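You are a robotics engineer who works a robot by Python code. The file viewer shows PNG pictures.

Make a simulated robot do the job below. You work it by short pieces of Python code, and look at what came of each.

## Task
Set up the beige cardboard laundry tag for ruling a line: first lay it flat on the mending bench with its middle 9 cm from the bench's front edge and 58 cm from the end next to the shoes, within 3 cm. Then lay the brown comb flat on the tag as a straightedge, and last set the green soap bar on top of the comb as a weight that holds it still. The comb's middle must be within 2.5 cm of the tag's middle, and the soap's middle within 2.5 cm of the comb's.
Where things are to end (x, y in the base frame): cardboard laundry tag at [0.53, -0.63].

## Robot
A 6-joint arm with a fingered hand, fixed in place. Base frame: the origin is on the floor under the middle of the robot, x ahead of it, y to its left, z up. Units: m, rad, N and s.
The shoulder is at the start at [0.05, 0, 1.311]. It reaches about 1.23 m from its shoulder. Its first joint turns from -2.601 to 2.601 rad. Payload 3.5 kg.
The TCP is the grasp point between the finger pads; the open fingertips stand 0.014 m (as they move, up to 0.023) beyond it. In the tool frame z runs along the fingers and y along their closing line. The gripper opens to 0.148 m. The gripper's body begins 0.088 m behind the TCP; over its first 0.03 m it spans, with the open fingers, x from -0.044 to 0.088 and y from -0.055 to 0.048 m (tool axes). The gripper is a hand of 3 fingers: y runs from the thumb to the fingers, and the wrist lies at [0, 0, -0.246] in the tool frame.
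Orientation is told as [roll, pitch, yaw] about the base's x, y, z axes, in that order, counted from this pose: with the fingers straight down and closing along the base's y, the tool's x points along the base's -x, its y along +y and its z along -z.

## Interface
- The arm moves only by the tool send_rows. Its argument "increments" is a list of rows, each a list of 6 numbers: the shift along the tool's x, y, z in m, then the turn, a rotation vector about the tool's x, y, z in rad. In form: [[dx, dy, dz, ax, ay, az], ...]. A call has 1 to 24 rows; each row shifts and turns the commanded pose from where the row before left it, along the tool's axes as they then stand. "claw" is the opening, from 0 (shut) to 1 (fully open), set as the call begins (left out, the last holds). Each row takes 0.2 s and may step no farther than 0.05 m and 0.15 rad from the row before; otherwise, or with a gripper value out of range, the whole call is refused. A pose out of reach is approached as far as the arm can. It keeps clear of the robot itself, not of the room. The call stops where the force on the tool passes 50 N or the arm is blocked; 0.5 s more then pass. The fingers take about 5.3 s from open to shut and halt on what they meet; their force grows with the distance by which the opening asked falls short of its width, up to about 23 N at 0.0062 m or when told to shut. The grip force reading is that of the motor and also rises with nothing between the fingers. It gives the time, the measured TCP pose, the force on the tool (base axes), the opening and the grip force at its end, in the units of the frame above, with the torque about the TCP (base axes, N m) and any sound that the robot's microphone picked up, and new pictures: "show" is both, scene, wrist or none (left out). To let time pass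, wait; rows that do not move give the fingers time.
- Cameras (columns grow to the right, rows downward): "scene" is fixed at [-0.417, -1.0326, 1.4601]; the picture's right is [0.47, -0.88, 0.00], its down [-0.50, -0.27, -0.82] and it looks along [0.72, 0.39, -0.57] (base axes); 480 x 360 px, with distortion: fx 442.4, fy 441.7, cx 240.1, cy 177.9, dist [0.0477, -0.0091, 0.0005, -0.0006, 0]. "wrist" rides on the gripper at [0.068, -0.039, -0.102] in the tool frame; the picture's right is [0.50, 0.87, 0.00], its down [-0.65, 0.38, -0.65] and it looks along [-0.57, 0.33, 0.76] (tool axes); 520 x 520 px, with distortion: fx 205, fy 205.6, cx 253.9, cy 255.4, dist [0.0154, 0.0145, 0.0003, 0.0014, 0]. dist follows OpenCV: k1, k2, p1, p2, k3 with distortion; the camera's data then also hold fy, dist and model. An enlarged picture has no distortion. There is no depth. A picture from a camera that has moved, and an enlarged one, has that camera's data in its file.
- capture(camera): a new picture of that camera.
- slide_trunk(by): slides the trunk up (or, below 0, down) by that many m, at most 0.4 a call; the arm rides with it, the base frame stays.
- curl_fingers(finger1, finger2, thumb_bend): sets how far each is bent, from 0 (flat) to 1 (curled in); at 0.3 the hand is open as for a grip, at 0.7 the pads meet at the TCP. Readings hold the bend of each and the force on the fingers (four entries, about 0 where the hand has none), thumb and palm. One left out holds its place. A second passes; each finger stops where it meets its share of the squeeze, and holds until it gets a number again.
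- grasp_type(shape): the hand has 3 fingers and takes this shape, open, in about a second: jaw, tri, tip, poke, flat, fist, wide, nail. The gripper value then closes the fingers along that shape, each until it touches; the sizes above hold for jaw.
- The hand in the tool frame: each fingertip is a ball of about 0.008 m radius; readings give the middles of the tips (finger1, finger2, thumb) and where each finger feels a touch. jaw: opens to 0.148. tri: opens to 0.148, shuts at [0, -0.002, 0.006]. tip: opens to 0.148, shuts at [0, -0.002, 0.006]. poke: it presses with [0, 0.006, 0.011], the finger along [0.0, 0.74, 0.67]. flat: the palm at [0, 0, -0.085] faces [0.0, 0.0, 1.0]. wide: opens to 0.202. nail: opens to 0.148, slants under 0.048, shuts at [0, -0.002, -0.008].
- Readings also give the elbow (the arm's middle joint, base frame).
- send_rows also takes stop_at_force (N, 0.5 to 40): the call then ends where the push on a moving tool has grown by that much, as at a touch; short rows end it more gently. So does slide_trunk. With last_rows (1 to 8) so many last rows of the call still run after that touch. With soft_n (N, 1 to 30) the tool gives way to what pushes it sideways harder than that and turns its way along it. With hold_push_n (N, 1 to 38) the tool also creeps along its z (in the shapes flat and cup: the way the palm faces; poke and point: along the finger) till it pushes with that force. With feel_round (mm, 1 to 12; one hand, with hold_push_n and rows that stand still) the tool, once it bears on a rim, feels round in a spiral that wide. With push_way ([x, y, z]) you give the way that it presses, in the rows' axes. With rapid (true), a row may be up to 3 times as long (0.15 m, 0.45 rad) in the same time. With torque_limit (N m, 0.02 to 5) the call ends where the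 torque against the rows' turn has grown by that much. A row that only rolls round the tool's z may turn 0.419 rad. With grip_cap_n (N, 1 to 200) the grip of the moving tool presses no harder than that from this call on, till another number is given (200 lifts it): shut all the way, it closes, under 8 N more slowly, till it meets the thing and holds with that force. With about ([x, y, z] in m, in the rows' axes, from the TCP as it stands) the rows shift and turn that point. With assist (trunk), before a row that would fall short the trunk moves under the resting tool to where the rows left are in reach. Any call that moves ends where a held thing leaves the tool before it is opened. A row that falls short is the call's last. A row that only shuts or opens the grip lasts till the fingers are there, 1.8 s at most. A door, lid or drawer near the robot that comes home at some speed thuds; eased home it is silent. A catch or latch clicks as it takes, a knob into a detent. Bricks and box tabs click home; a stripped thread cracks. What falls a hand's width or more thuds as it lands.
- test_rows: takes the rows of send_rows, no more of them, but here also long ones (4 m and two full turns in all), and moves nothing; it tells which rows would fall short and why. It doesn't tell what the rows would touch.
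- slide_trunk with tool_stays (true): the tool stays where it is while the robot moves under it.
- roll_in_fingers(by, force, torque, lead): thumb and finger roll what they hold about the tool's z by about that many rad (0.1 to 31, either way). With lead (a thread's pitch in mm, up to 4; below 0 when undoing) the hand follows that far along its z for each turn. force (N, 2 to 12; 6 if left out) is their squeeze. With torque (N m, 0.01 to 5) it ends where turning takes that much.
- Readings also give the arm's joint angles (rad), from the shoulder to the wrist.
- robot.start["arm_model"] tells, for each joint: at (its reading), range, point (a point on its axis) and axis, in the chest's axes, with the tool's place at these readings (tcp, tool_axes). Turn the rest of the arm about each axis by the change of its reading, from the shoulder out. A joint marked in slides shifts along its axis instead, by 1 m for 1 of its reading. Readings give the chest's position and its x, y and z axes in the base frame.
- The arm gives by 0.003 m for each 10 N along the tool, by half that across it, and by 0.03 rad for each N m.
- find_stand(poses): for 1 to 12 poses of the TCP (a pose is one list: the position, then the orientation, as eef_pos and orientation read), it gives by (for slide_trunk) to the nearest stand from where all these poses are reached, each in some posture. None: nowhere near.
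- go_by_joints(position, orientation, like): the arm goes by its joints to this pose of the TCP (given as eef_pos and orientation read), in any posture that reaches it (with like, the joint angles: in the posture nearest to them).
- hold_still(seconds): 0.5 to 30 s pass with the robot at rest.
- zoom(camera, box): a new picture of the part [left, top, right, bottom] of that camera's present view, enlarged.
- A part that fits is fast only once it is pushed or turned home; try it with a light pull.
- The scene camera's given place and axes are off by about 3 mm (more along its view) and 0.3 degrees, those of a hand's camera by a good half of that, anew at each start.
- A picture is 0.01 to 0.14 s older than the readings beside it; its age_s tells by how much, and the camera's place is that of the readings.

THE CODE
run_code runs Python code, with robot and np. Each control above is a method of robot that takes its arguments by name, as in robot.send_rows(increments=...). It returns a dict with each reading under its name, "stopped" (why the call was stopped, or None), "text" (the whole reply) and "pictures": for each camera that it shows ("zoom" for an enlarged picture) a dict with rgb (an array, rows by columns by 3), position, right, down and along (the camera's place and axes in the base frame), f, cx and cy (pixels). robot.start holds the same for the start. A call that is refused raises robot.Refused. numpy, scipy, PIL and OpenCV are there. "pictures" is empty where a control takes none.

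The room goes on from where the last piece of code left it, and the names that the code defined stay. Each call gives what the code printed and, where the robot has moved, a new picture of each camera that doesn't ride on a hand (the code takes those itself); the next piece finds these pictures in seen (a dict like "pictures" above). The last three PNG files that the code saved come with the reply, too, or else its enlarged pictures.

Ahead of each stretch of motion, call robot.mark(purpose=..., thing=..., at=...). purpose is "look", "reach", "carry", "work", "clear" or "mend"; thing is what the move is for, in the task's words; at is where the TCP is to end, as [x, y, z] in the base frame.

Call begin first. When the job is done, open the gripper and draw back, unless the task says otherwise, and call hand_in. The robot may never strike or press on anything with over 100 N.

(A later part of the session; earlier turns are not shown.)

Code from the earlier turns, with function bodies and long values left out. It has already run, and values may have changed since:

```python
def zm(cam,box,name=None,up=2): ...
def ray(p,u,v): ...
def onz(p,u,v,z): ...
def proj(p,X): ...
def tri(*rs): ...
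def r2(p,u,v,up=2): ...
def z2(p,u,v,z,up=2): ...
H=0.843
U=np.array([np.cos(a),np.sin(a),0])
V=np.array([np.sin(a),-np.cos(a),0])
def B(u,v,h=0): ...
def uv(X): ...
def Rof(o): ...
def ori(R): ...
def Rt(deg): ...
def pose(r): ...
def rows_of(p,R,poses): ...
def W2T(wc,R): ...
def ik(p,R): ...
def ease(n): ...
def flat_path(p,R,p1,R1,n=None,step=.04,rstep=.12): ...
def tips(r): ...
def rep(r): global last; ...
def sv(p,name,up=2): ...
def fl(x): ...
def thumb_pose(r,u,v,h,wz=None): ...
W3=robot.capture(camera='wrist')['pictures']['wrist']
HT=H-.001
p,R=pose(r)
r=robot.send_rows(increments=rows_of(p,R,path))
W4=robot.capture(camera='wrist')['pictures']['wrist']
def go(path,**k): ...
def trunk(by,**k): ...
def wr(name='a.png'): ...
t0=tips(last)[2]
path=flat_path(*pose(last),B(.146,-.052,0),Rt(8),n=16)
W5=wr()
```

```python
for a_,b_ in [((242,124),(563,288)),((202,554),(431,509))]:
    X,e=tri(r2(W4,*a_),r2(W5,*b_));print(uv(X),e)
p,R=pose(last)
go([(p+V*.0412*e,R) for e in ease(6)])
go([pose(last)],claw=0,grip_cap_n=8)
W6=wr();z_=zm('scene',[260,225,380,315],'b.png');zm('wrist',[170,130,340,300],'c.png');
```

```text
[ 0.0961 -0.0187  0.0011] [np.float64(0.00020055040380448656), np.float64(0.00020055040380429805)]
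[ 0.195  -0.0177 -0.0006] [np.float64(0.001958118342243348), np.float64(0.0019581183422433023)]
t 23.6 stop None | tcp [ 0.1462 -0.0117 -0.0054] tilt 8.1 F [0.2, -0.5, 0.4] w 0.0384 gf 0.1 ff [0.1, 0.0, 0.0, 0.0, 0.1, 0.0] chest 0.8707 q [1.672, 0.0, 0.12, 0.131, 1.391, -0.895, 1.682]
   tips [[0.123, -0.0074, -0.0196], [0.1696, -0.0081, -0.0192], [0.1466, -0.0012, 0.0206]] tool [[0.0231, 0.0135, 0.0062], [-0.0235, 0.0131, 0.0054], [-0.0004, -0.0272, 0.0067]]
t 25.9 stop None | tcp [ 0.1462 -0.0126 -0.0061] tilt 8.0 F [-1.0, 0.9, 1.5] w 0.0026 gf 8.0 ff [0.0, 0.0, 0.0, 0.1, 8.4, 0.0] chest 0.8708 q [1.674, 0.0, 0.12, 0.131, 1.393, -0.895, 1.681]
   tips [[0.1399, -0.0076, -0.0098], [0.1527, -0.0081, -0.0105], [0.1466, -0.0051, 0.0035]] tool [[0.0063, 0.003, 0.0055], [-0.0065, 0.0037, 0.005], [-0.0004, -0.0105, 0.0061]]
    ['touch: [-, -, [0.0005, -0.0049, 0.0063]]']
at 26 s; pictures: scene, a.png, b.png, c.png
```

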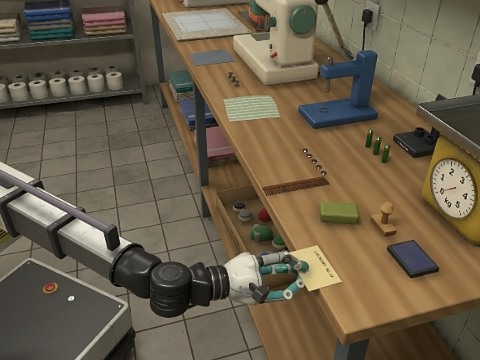

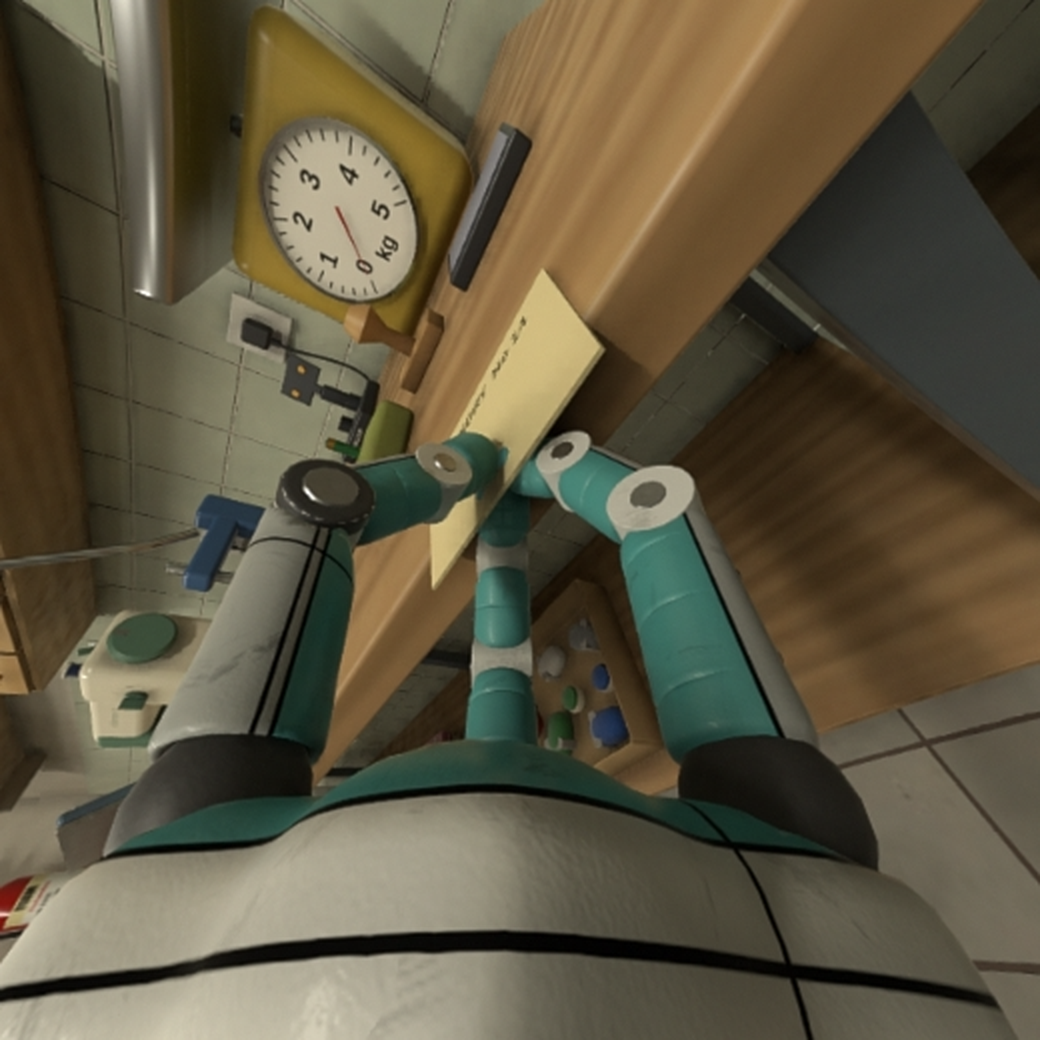

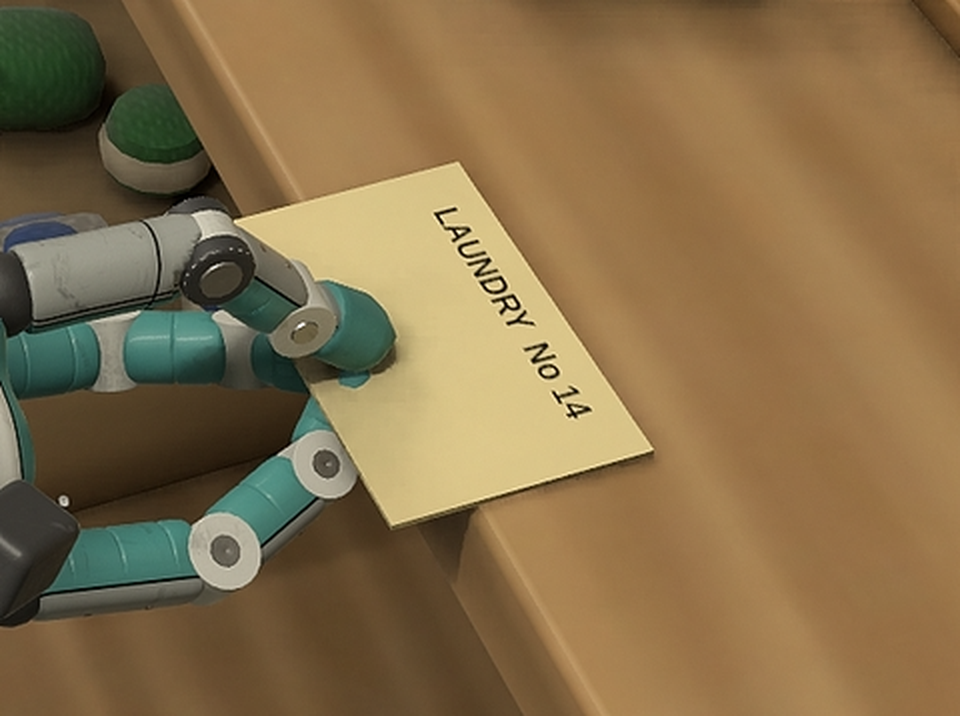

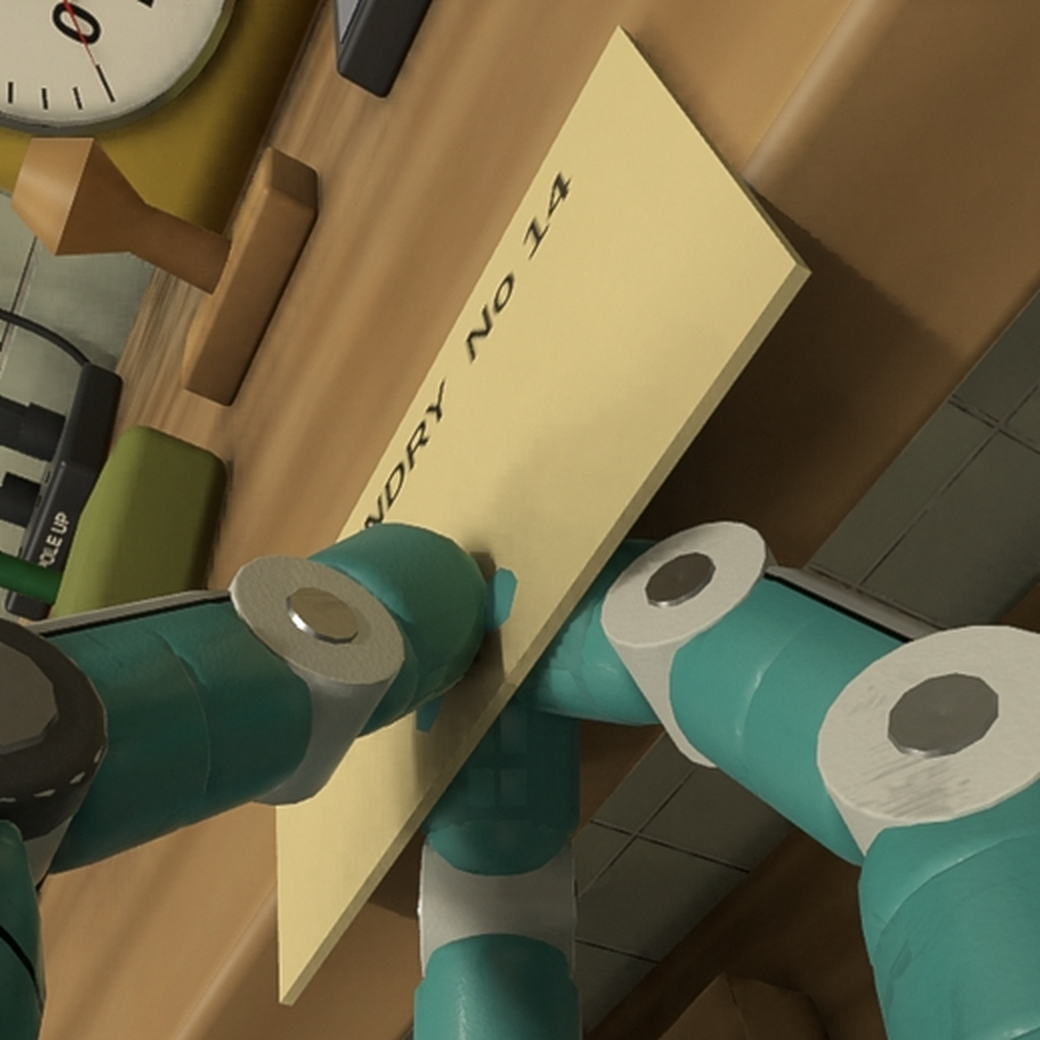

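```python
PG=pose(last)
robot.mark(purpose='carry',thing='cardboard laundry tag',at=fl(B(.575,-.012,-.005)))
p,R=pose(last)
go(flat_path(p,R,p,Rt(0),n=6))
W7=wr();z_=zm('scene',[260,215,380,305],'b.png');zw=zm('wrist',[170,130,340,300],'c.png');
```

```text
t 27.5 stop None | tcp [ 0.1465 -0.0126  0.0284] tilt -0.1 F [0.4, -0.2, -0.5] w 0.0023 gf 7.9 ff [0.0, 0.0, 0.1, 0.1, 7.1, 0.1] chest 0.8707 q [1.676, 0.0, 0.12, 0.131, 1.571, -0.892, 1.569]
   tips [[0.1402, -0.0071, 0.0254], [0.153, -0.0076, 0.0247], [0.1469, -0.0065, 0.0389]] tool [[0.0063, 0.003, 0.0055], [-0.0065, 0.0037, 0.005], [-0.0004, -0.0105, 0.0061]]
    ['touch: [-, -, [0.0, -0.0036, 0.0065]]']
at 28 s; pictures: scene, a.png, b.png, c.png
```

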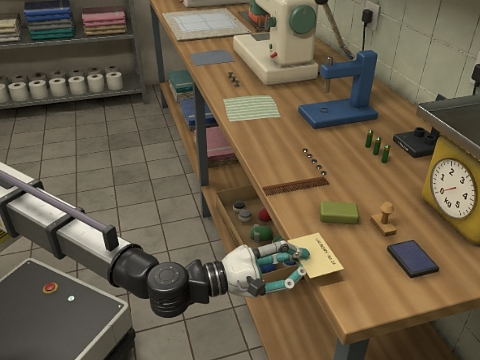

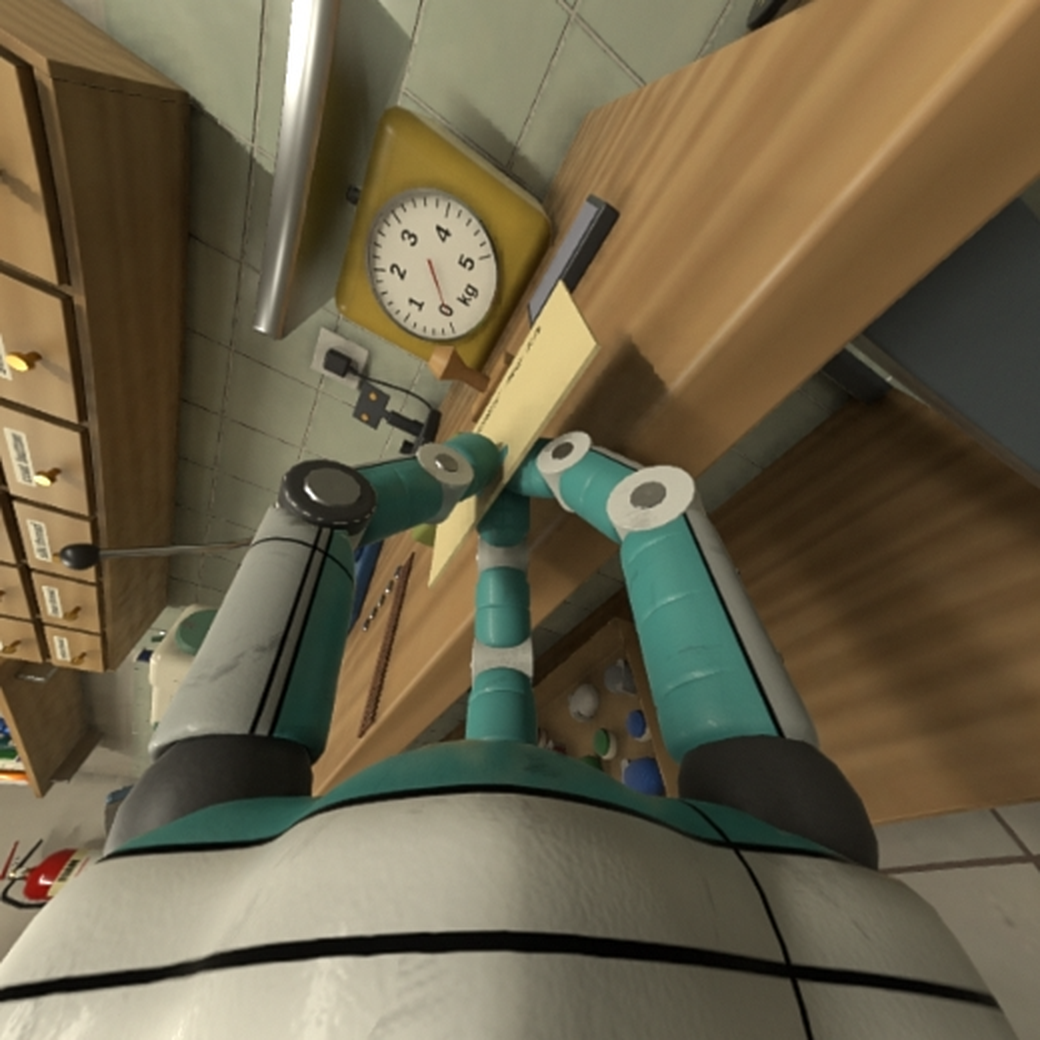

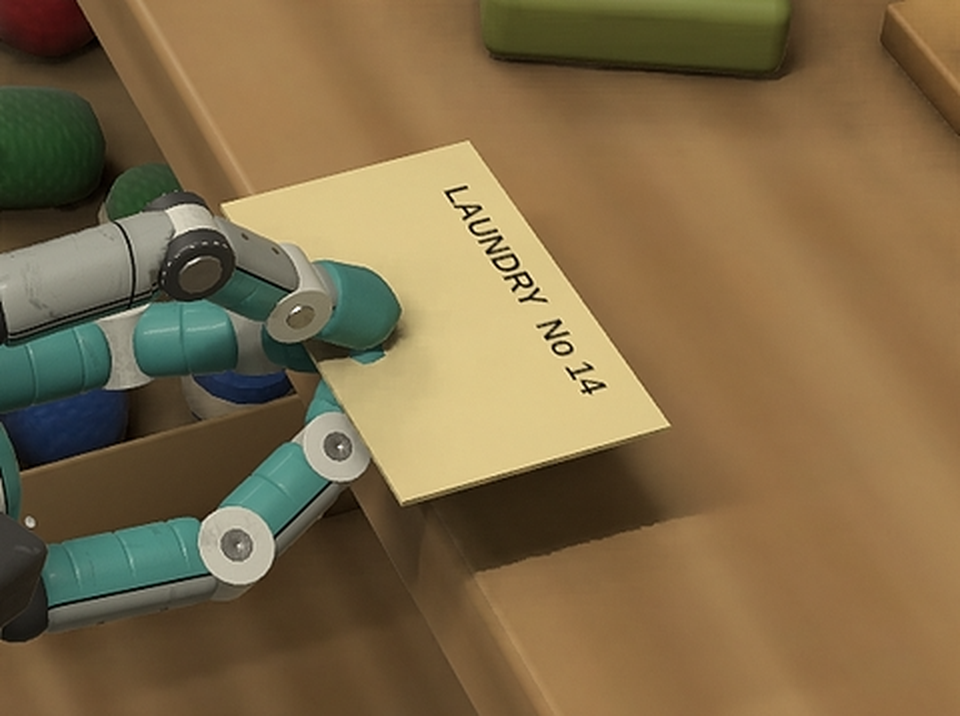

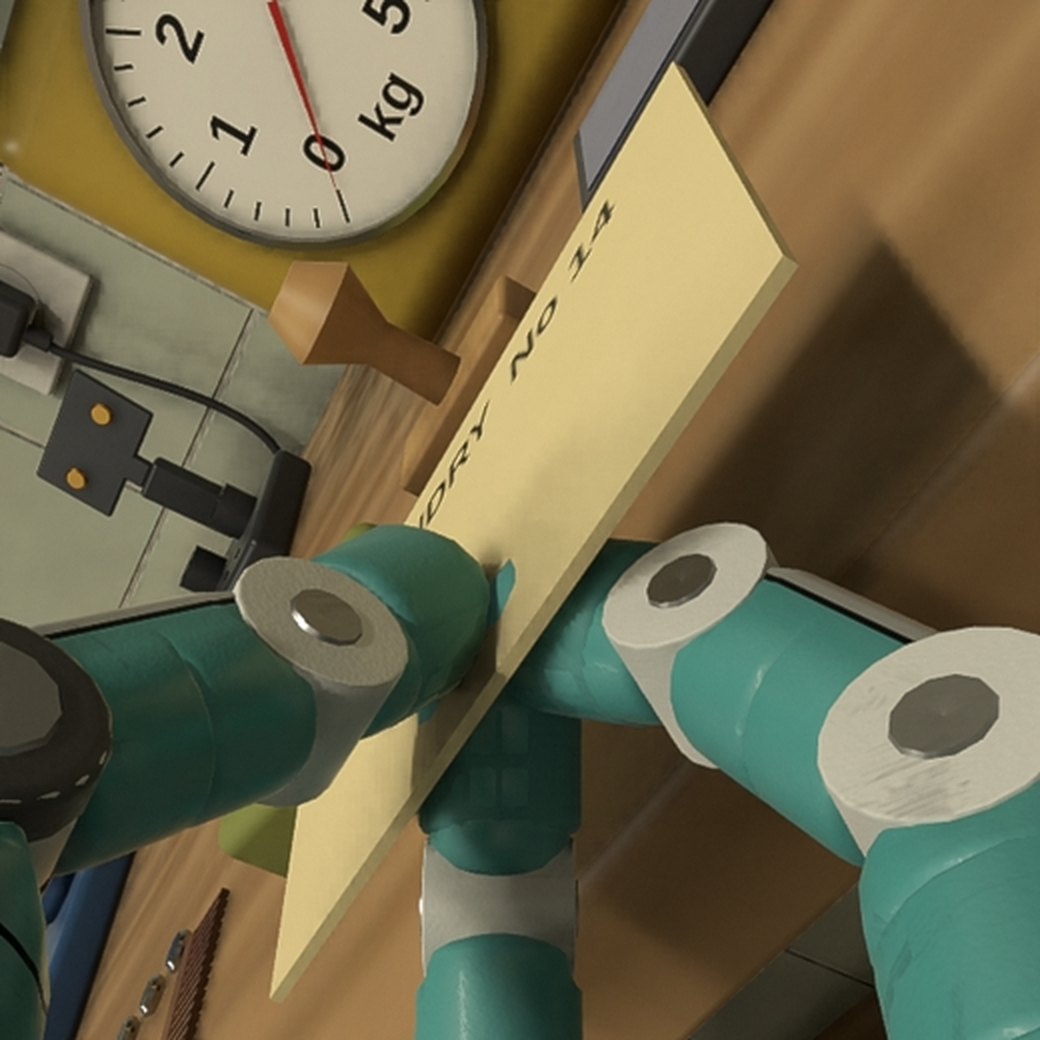

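```python
G=uv([.53,-.63,H]);print(G)
for a_,b_ in [((400,500),(783,254)),((670,424),(673,64)),((221,204),(272,990))]:
    X,e=tri(r2(z_,*a_),r2(zw,*b_));print(uv(X),e)
p,R=pose(last)
path=flat_path(p,R,B(G[0],-.0126,0),Rt(0),n=20)
p2=flat_path(*path[-1],path[-1][0],Rt(8),n=4)
t=robot.test_rows(increments=rows_of(p,R,path+p2));print(t['text'],ik(*path[-1]))
if 'every row' in t['text']:
    go(path)
    W8=wr();z_=zm('scene',[200,105,320,195],'b.png');zw=zm('wrist',[170,100,400,330],'c.png');
```

```text
[0.5766 0.0923 0.    ]
[ 0.096  -0.022   0.0359] [np.float64(0.0004849135784132041), np.float64(0.0004849135784132169)]
[0.0984 0.0445 0.0363] [np.float64(0.0007523290864760837), np.float64(0.0007523290864761569)]
[ 0.1935 -0.0222  0.0352] [np.float64(0.0026088209441768565), np.float64(0.0026088209441771084)]
every row is in reach
fingertips at the last pose, as now bent (base frame): [[0.455, -0.565, 0.834], [0.464, -0.556, 0.834], [0.461, -0.563, 0.847]] [ 1.025   0.4461  1.5708 -0.2396  1.5708  0.8709]
t 31.8 stop None | tcp [ 0.5758 -0.0117  0.0292] tilt 0.1 F [0.2, 0.2, 0.1] w 0.0023 gf 7.7 ff [0.0, 0.0, 0.0, 0.1, 7.1, 0.0] chest 0.8707 q [1.026, 0.0, 0.002, 0.007, 1.567, -0.241, 1.574]
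   tips [[0.5695, -0.0062, 0.0262], [0.5823, -0.0067, 0.0255], [0.5762, -0.0055, 0.0397]] tool [[0.0063, 0.003, 0.0055], [-0.0065, 0.0037, 0.005], [-0.0004, -0.0105, 0.0061]]
    ['touch: [-, -, [0.0006, -0.0044, 0.0064]]']
at 32 s; pictures: scene, a.png, b.png, c.png
```

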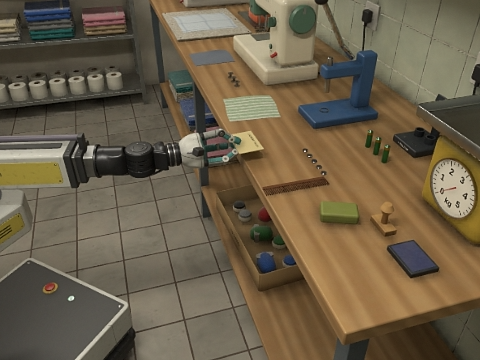

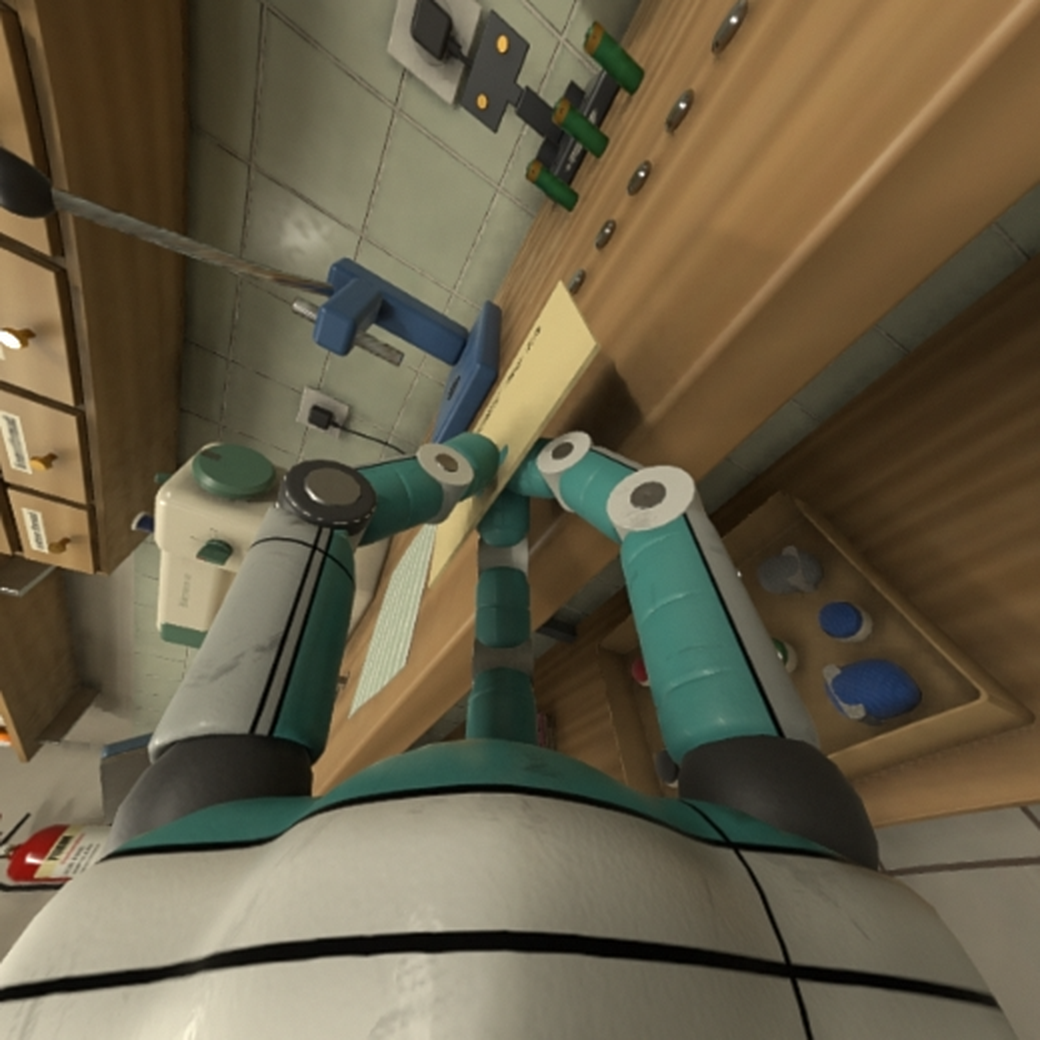

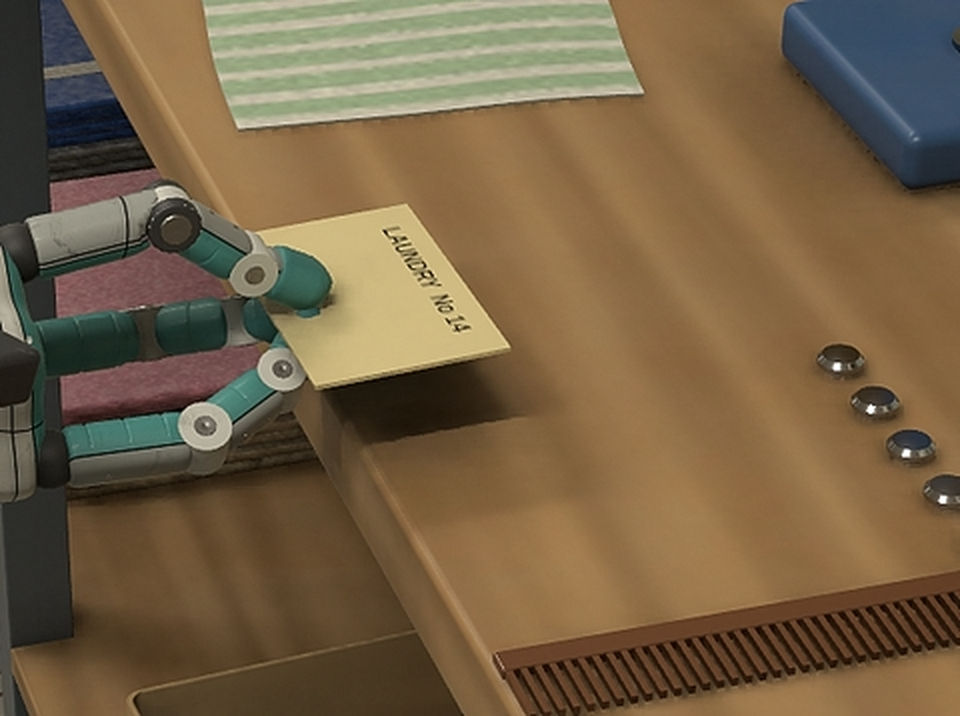

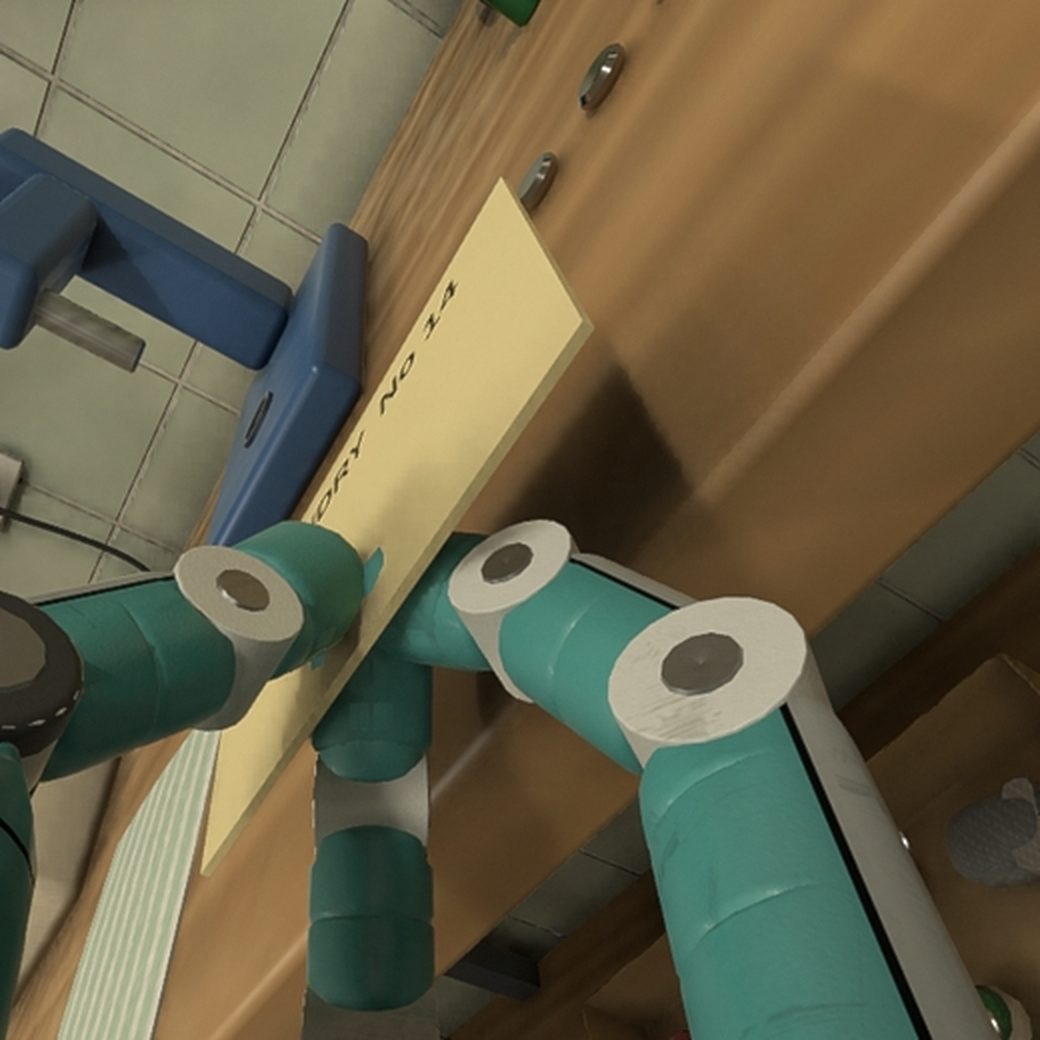

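```python
trunk(-.035)
zm('scene',[200,115,320,205],'a.png')
if np.linalg.norm(last['contact_force'])<4 and uv(pose(last)[0])[2]<-.003:
    go([pose(last)],claw=1.0)
W9=wr('c.png');z_=zm('scene',[200,115,320,205],'b.png')
```

```text
t 32.7 stop None | tcp [ 0.5767 -0.0117 -0.0059] tilt -0.1 F [-1.3, 2.1, 2.7] w 0.0021 gf 7.8 ff [0.0, 0.0, 0.1, 0.0, 8.7, 0.0] chest 0.8343 q [1.026, 0.0, 0.002, 0.007, 1.578, -0.241, 1.564]
   tips [[0.5708, -0.0059, -0.0077], [0.5822, -0.0068, -0.0077], [0.5765, -0.006, 0.0051]] tool [[0.0059, 0.0018, 0.0058], [-0.0055, 0.0018, 0.0049], [0.0002, -0.011, 0.0058]]
    ['touch: [-, -, [-0.0005, -0.0054, 0.0066]]']
t 36.6 stop None | tcp [ 0.5754 -0.0115 -0.006 ] tilt -0.0 F [0.1, -0.1, 0.7] w 0.201 gf 0.0 ff [0.0, 0.0, 0.1, 0.1, 0.0, 0.1] chest 0.8364 q [1.026, 0.0, 0.002, 0.007, 1.573, -0.243, 1.569]
   tips [[0.4802, -0.0233, -0.0601], [0.67, -0.0242, -0.0618], [0.575, -0.0258, 0.1028]] tool [[0.095, 0.0544, -0.0119], [-0.0948, 0.0555, -0.0125], [0.0007, -0.1088, -0.0143]]
at 37 s; pictures: scene, a.png, c.png, b.png
```

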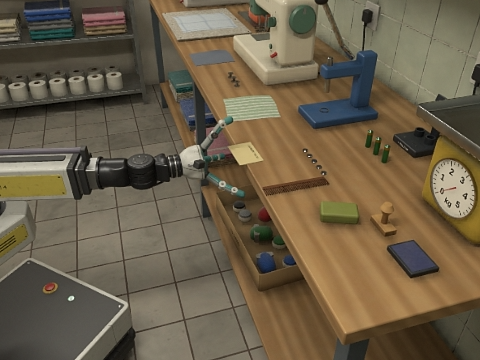

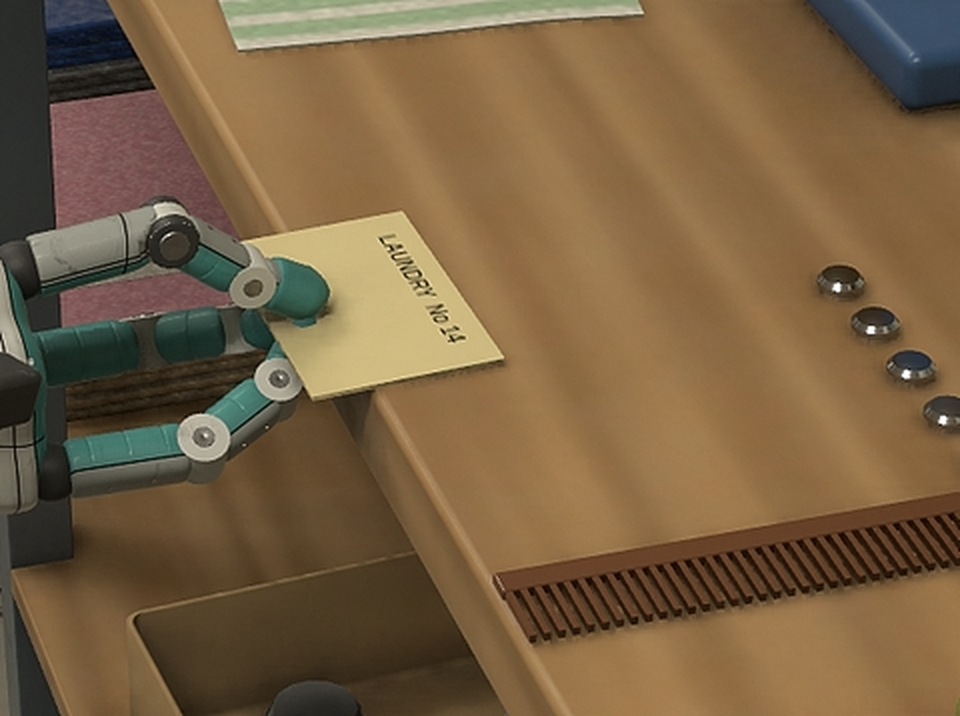

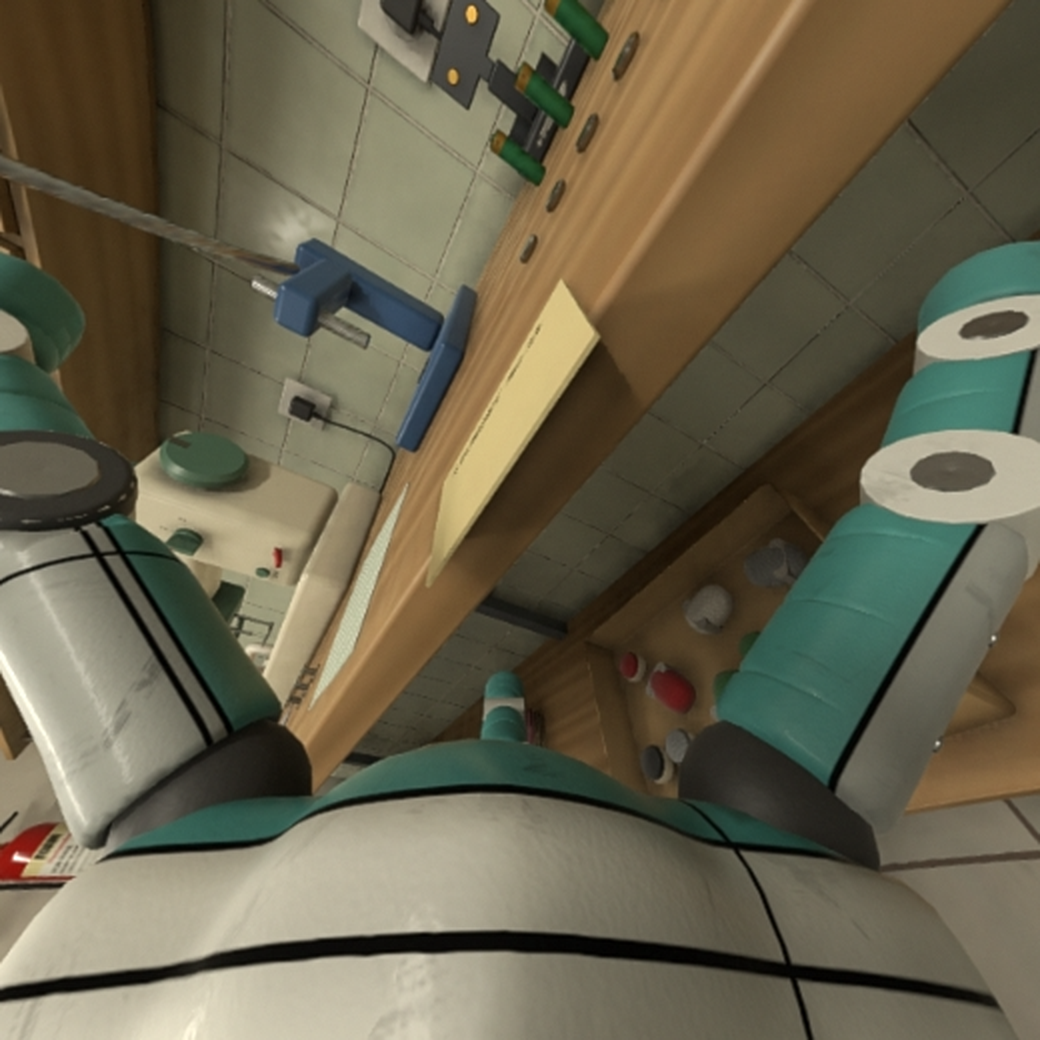

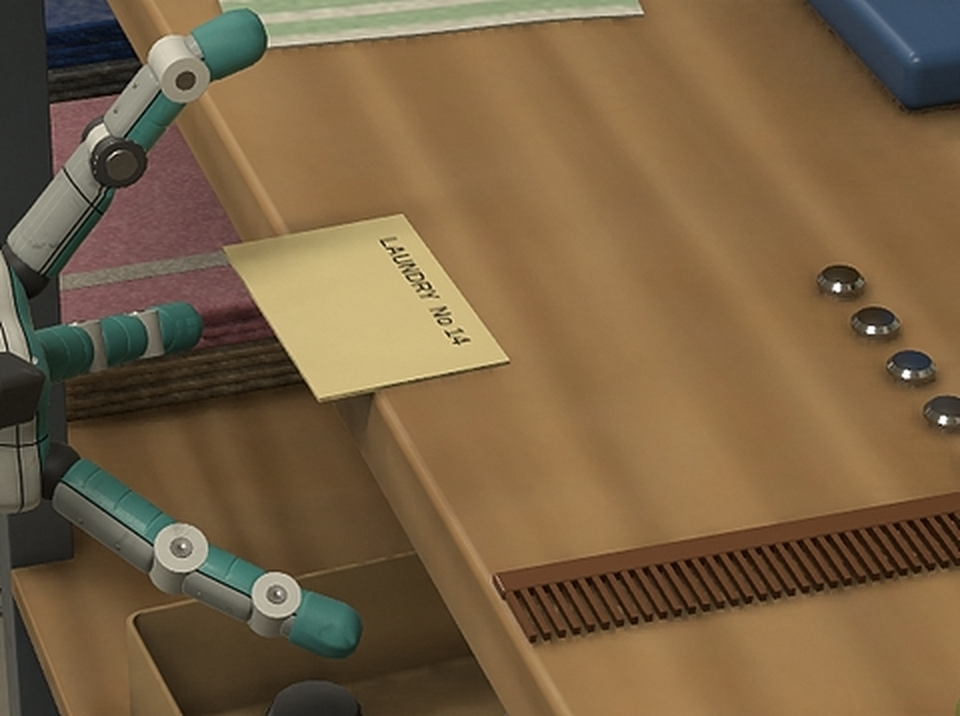

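```python
T=np.array([z2(z_,*q,H+.001) for q in[(223,247),(402,214),(510,361),(319,400)]]);print(uv(T),uv(T.mean(0)))
robot.mark(purpose='reach',thing='cardboard laundry tag',at=fl(B(.576,-.072,-.052)))
trunk(.178)
P=thumb_pose(last,.5755,.021,.016)
path=flat_path(*pose(last),*P,n=18)
ft=np.array(last['fingertips'])
for q,Q in path: print(uv(ft@Q.T+q).round(3).tolist(),ik(q,Q))
t=robot.test_rows(increments=rows_of(*pose(last),path+[thumb_pose(last,.5765,.1,.003)]));print(t['text'])
```

```text
[[ 0.6256 -0.0225  0.001 ]
 [ 0.629   0.043   0.001 ]
 [ 0.5286  0.0473  0.001 ]
 [ 0.5245 -0.0189  0.001 ]] [0.5769 0.0122 0.001 ]
t 39.0 stop None | tcp [ 0.5758 -0.0115  0.1711] tilt 0.1 F [-0.8, -0.1, 0.2] w 0.2009 gf 0.1 ff [0.0, 0.0, 0.0, 0.1, 0.1, 0.1] chest 1.0156 q [1.026, 0.0, 0.002, 0.007, 1.567, -0.241, 1.574]
   tips [[0.4807, -0.0234, 0.1168], [0.6705, -0.0243, 0.1155], [0.5752, -0.0256, 0.2799]] tool [[0.095, 0.0544, -0.0119], [-0.0948, 0.0555, -0.0125], [0.0007, -0.1088, -0.0143]]
[[0.481, -0.024, 0.115], [0.671, -0.025, 0.114], [0.575, -0.025, 0.278]] [ 1.0273  0.4471  1.529  -0.2437  1.6104  1.0145]
[[0.481, -0.027, 0.109], [0.671, -0.028, 0.108], [0.575, -0.024, 0.272]] [ 1.0279  0.4459  1.428  -0.2464  1.7083  1.0145]
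[[0.481, -0.031, 0.1], [0.671, -0.032, 0.099], [0.575, -0.021, 0.263]] [ 1.0287  0.4444  1.2704 -0.2557  1.8611  1.0145]
[[0.481, -0.037, 0.087], [0.671, -0.038, 0.086], [0.575, -0.018, 0.25]] [ 1.0294  0.4429  1.0787 -0.2768  2.0461  1.0145]
[[0.481, -0.044, 0.073], [0.671, -0.045, 0.071], [0.575, -0.015, 0.233]] [ 1.0297  0.4421  0.8841 -0.3135  2.2325  1.0145]
[[0.481, -0.052, 0.056], [0.671, -0.053, 0.055], [0.575, -0.01, 0.213]] [ 1.0294  0.4424  0.7109 -0.3661  2.396   1.0145]
[[0.481, -0.061, 0.038], [0.671, -0.062, 0.037], [0.575, -0.005, 0.192]] [ 1.0281  0.4444  0.5689 -0.4325  2.5275  1.0145]
[[0.481, -0.07, 0.02], [0.671, -0.071, 0.02], [0.575, -0.001, 0.168]] [ 1.0258  0.4483  0.4565 -0.5091  2.6288  1.0145]
[[0.481, -0.079, 0.003], [0.671, -0.08, 0.003], [0.575, 0.004, 0.144]] [ 1.0224  0.4543  0.3686 -0.5921  2.7056  1.0145]
[[0.481, -0.087, -0.012], [0.671, -0.089, -0.013], [0.575, 0.008, 0.12]] [ 1.0181  0.4621  0.2998 -0.6778  2.7636  1.0145]
[[0.481, -0.095, -0.025], [0.671, -0.097, -0.026], [0.575, 0.012, 0.097]] [ 1.0134  0.4714  0.2459 -0.7626  2.8074  1.0145]
[[0.481, -0.103, -0.037], [0.671, -0.104, -0.037], [0.575, 0.015, 0.076]] [ 1.0084  0.4814  0.2037 -0.8434  2.8403  1.0145]
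[[0.481, -0.109, -0.045], [0.671, -0.11, -0.045], [0.575, 0.017, 0.058]] [ 1.0036  0.4915  0.1709 -0.9172  2.8649  1.0145]
[[0.481, -0.114, -0.052], [0.671, -0.115, -0.052], [0.575, 0.019, 0.043]] [ 0.9993  0.501   0.1459 -0.9814  2.883   1.0145]
[[0.481, -0.118, -0.056], [0.671, -0.119, -0.056], [0.575, 0.02, 0.031]] [ 0.9958  0.5092  0.1276 -1.0338  2.8959  1.0145]
[[0.481, -0.121, -0.059], [0.671, -0.122, -0.059], [0.575, 0.021, 0.023]] [ 0.9932  0.5154  0.115  -1.0725  2.9045  1.0145]
[[0.481, -0.122, -0.061], [0.671, -0.124, -0.061], [0.575, 0.021, 0.018]] [ 0.9915  0.5194  0.1076 -1.0963  2.9094  1.0145]
[[0.481, -0.123, -0.061], [0.671, -0.124, -0.061], [0.576, 0.021, 0.016]] [ 0.991   0.5207  0.1052 -1.1043  2.911   1.0145]
would fall short: row 4, 5, 6, 7 (row 4: joint 2, 3 at its end (1 is at the shoulder); short by 0.014 m and 0.052 rad; another posture of the arm reaches the last pose; with assist the robot looks for a place from which the rows are in reach)
fingertips at the last pose, as now bent (base frame): [[0.364, -0.597, 0.778], [0.499, -0.463, 0.779], [0.536, -0.636, 0.846]]
at 39 s; pictures: scene
```

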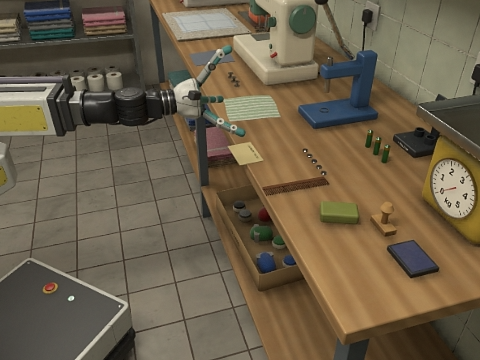

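```python
path=[(q+V*.02*np.sin(np.pi*e),Q) for (q,Q),e in zip(path,ease(18))]
print([uv(ft@Q.T+q)[0].round(3).tolist()[1:] for q,Q in path])
t=robot.test_rows(increments=rows_of(*pose(last),path+[thumb_pose(last,.5765,.1,.003)]));print(t['text'])
if 'every row' in t['text']:
    go(path)
    W10=wr();z_=zm('scene',[200,115,320,205],'b.png')
```

```text
[[-0.024, 0.115], [-0.025, 0.109], [-0.027, 0.1], [-0.03, 0.087], [-0.033, 0.073], [-0.038, 0.056], [-0.044, 0.038], [-0.05, 0.02], [-0.059, 0.003], [-0.068, -0.012], [-0.078, -0.025], [-0.088, -0.037], [-0.098, -0.045], [-0.107, -0.052], [-0.114, -0.056], [-0.119, -0.059], [-0.122, -0.061], [-0.123, -0.061]]
every row is in reach
fingertips at the last pose, as now bent (base frame): [[0.363, -0.597, 0.778], [0.498, -0.463, 0.779], [0.536, -0.636, 0.846]]
t 42.7 stop None | tcp [ 0.5756 -0.0673 -0.0472] tilt 62.2 F [-0.3, -0.4, -0.1] w 0.2009 gf 0.1 ff [0.0, 0.1, 0.1, 0.0, 0.1, 0.0] chest 1.0133 q [0.99, 0.0, 0.038, 0.042, 0.105, -1.094, 2.92]
   tips [[0.4811, -0.1219, -0.0622], [0.6709, -0.1213, -0.0618], [0.5739, 0.0223, 0.0162]] tool [[0.095, 0.0544, -0.0119], [-0.0948, 0.0555, -0.0125], [0.0007, -0.1088, -0.0143]]
at 43 s; pictures: scene, a.png, b.png
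```

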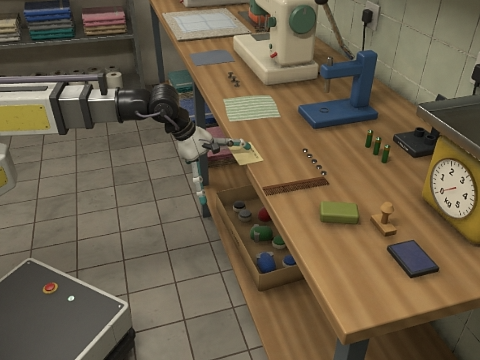

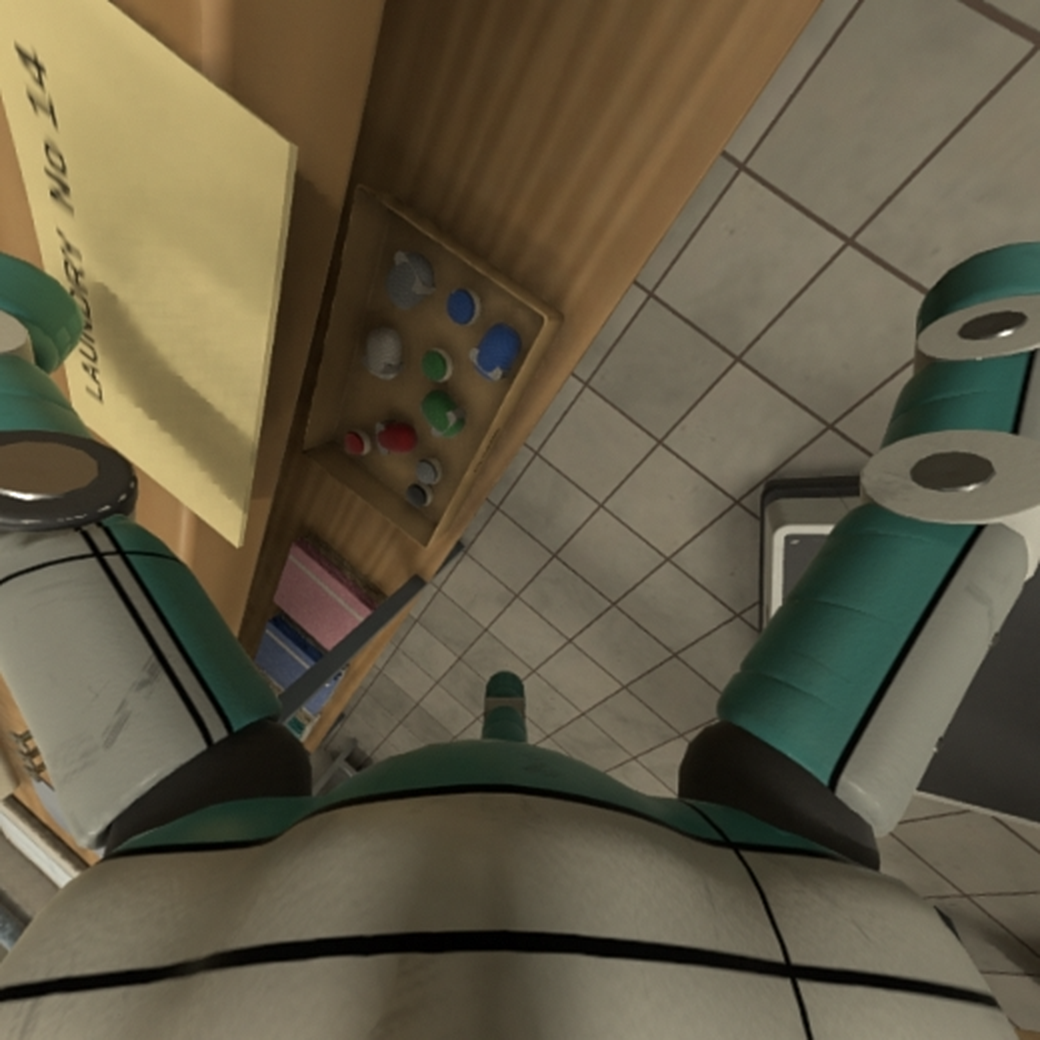

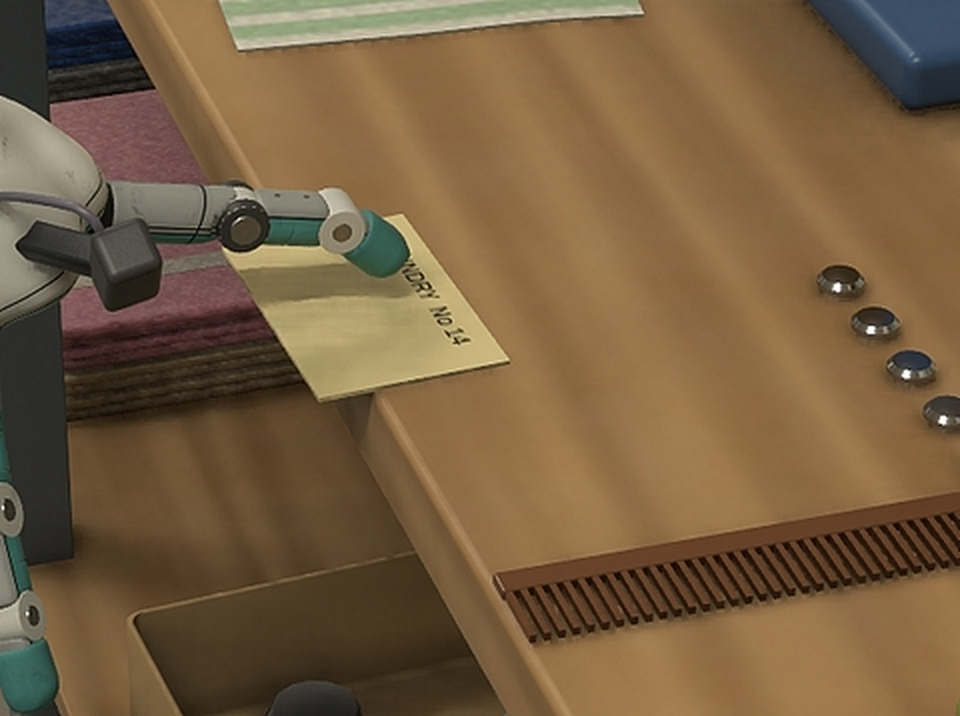

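```python
print(uv(z2(W10,290,145,HT)),uv(z2(W10,238,547,HT)))
t0=tips(last)[2]
go([thumb_pose(last,.575,t0[1],t0[2]+(.004-t0[2])*e) for e in ease(5)])
if last['finger forces'][4]>.5:
    p,R=pose(last)
    d=V*.0785+U*.002
    robot.mark(purpose='carry',thing='cardboard laundry tag',at=fl(p+d))
    go([(p+d*e,R) for e in ease(13)])
W11=wr();z_=zm('scene',[210,110,330,200],'b.png')
```

```text
[ 0.5264 -0.0163 -0.001 ] [ 0.6233 -0.0203 -0.001 ]
t 44.1 stop None | tcp [ 0.5771 -0.0713 -0.0525] tilt 65.5 F [-0.8, -1.4, 2.4] w 0.2015 gf 0.0 ff [0.1, 0.0, 0.0, 0.0, 2.7, 0.1] chest 1.0142 q [0.988, 0.0, 0.044, 0.047, 0.093, -1.155, 2.915]
   tips [[0.4819, -0.1254, -0.0641], [0.6717, -0.1274, -0.0642], [0.5768, 0.0218, 0.0056]] tool [[0.095, 0.0544, -0.0119], [-0.0948, 0.0555, -0.0125], [0.0007, -0.1088, -0.0143]]
    ['touch: [-, -, [0.0004, -0.107, -0.0076]]']
t 47.0 stop None | tcp [ 0.5776  0.0057 -0.0548] tilt 65.5 F [-0.2, 0.5, 3.2] w 0.2015 gf 0.1 ff [0.0, 0.0, 0.0, 0.1, 2.1, 0.0] chest 1.0141 q [0.96, 0.0, 0.082, 0.086, 0.082, -1.152, 2.944]
   tips [[0.4824, -0.0484, -0.0664], [0.6722, -0.0503, -0.0665], [0.5773, 0.0988, 0.0033]] tool [[0.095, 0.0544, -0.0119], [-0.0948, 0.0555, -0.0125], [0.0007, -0.1088, -0.0143]]
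    ['touch: [-, -, [-0.0001, -0.1055, -0.0087]]']
at 47 s; pictures: scene, a.png, b.png
```

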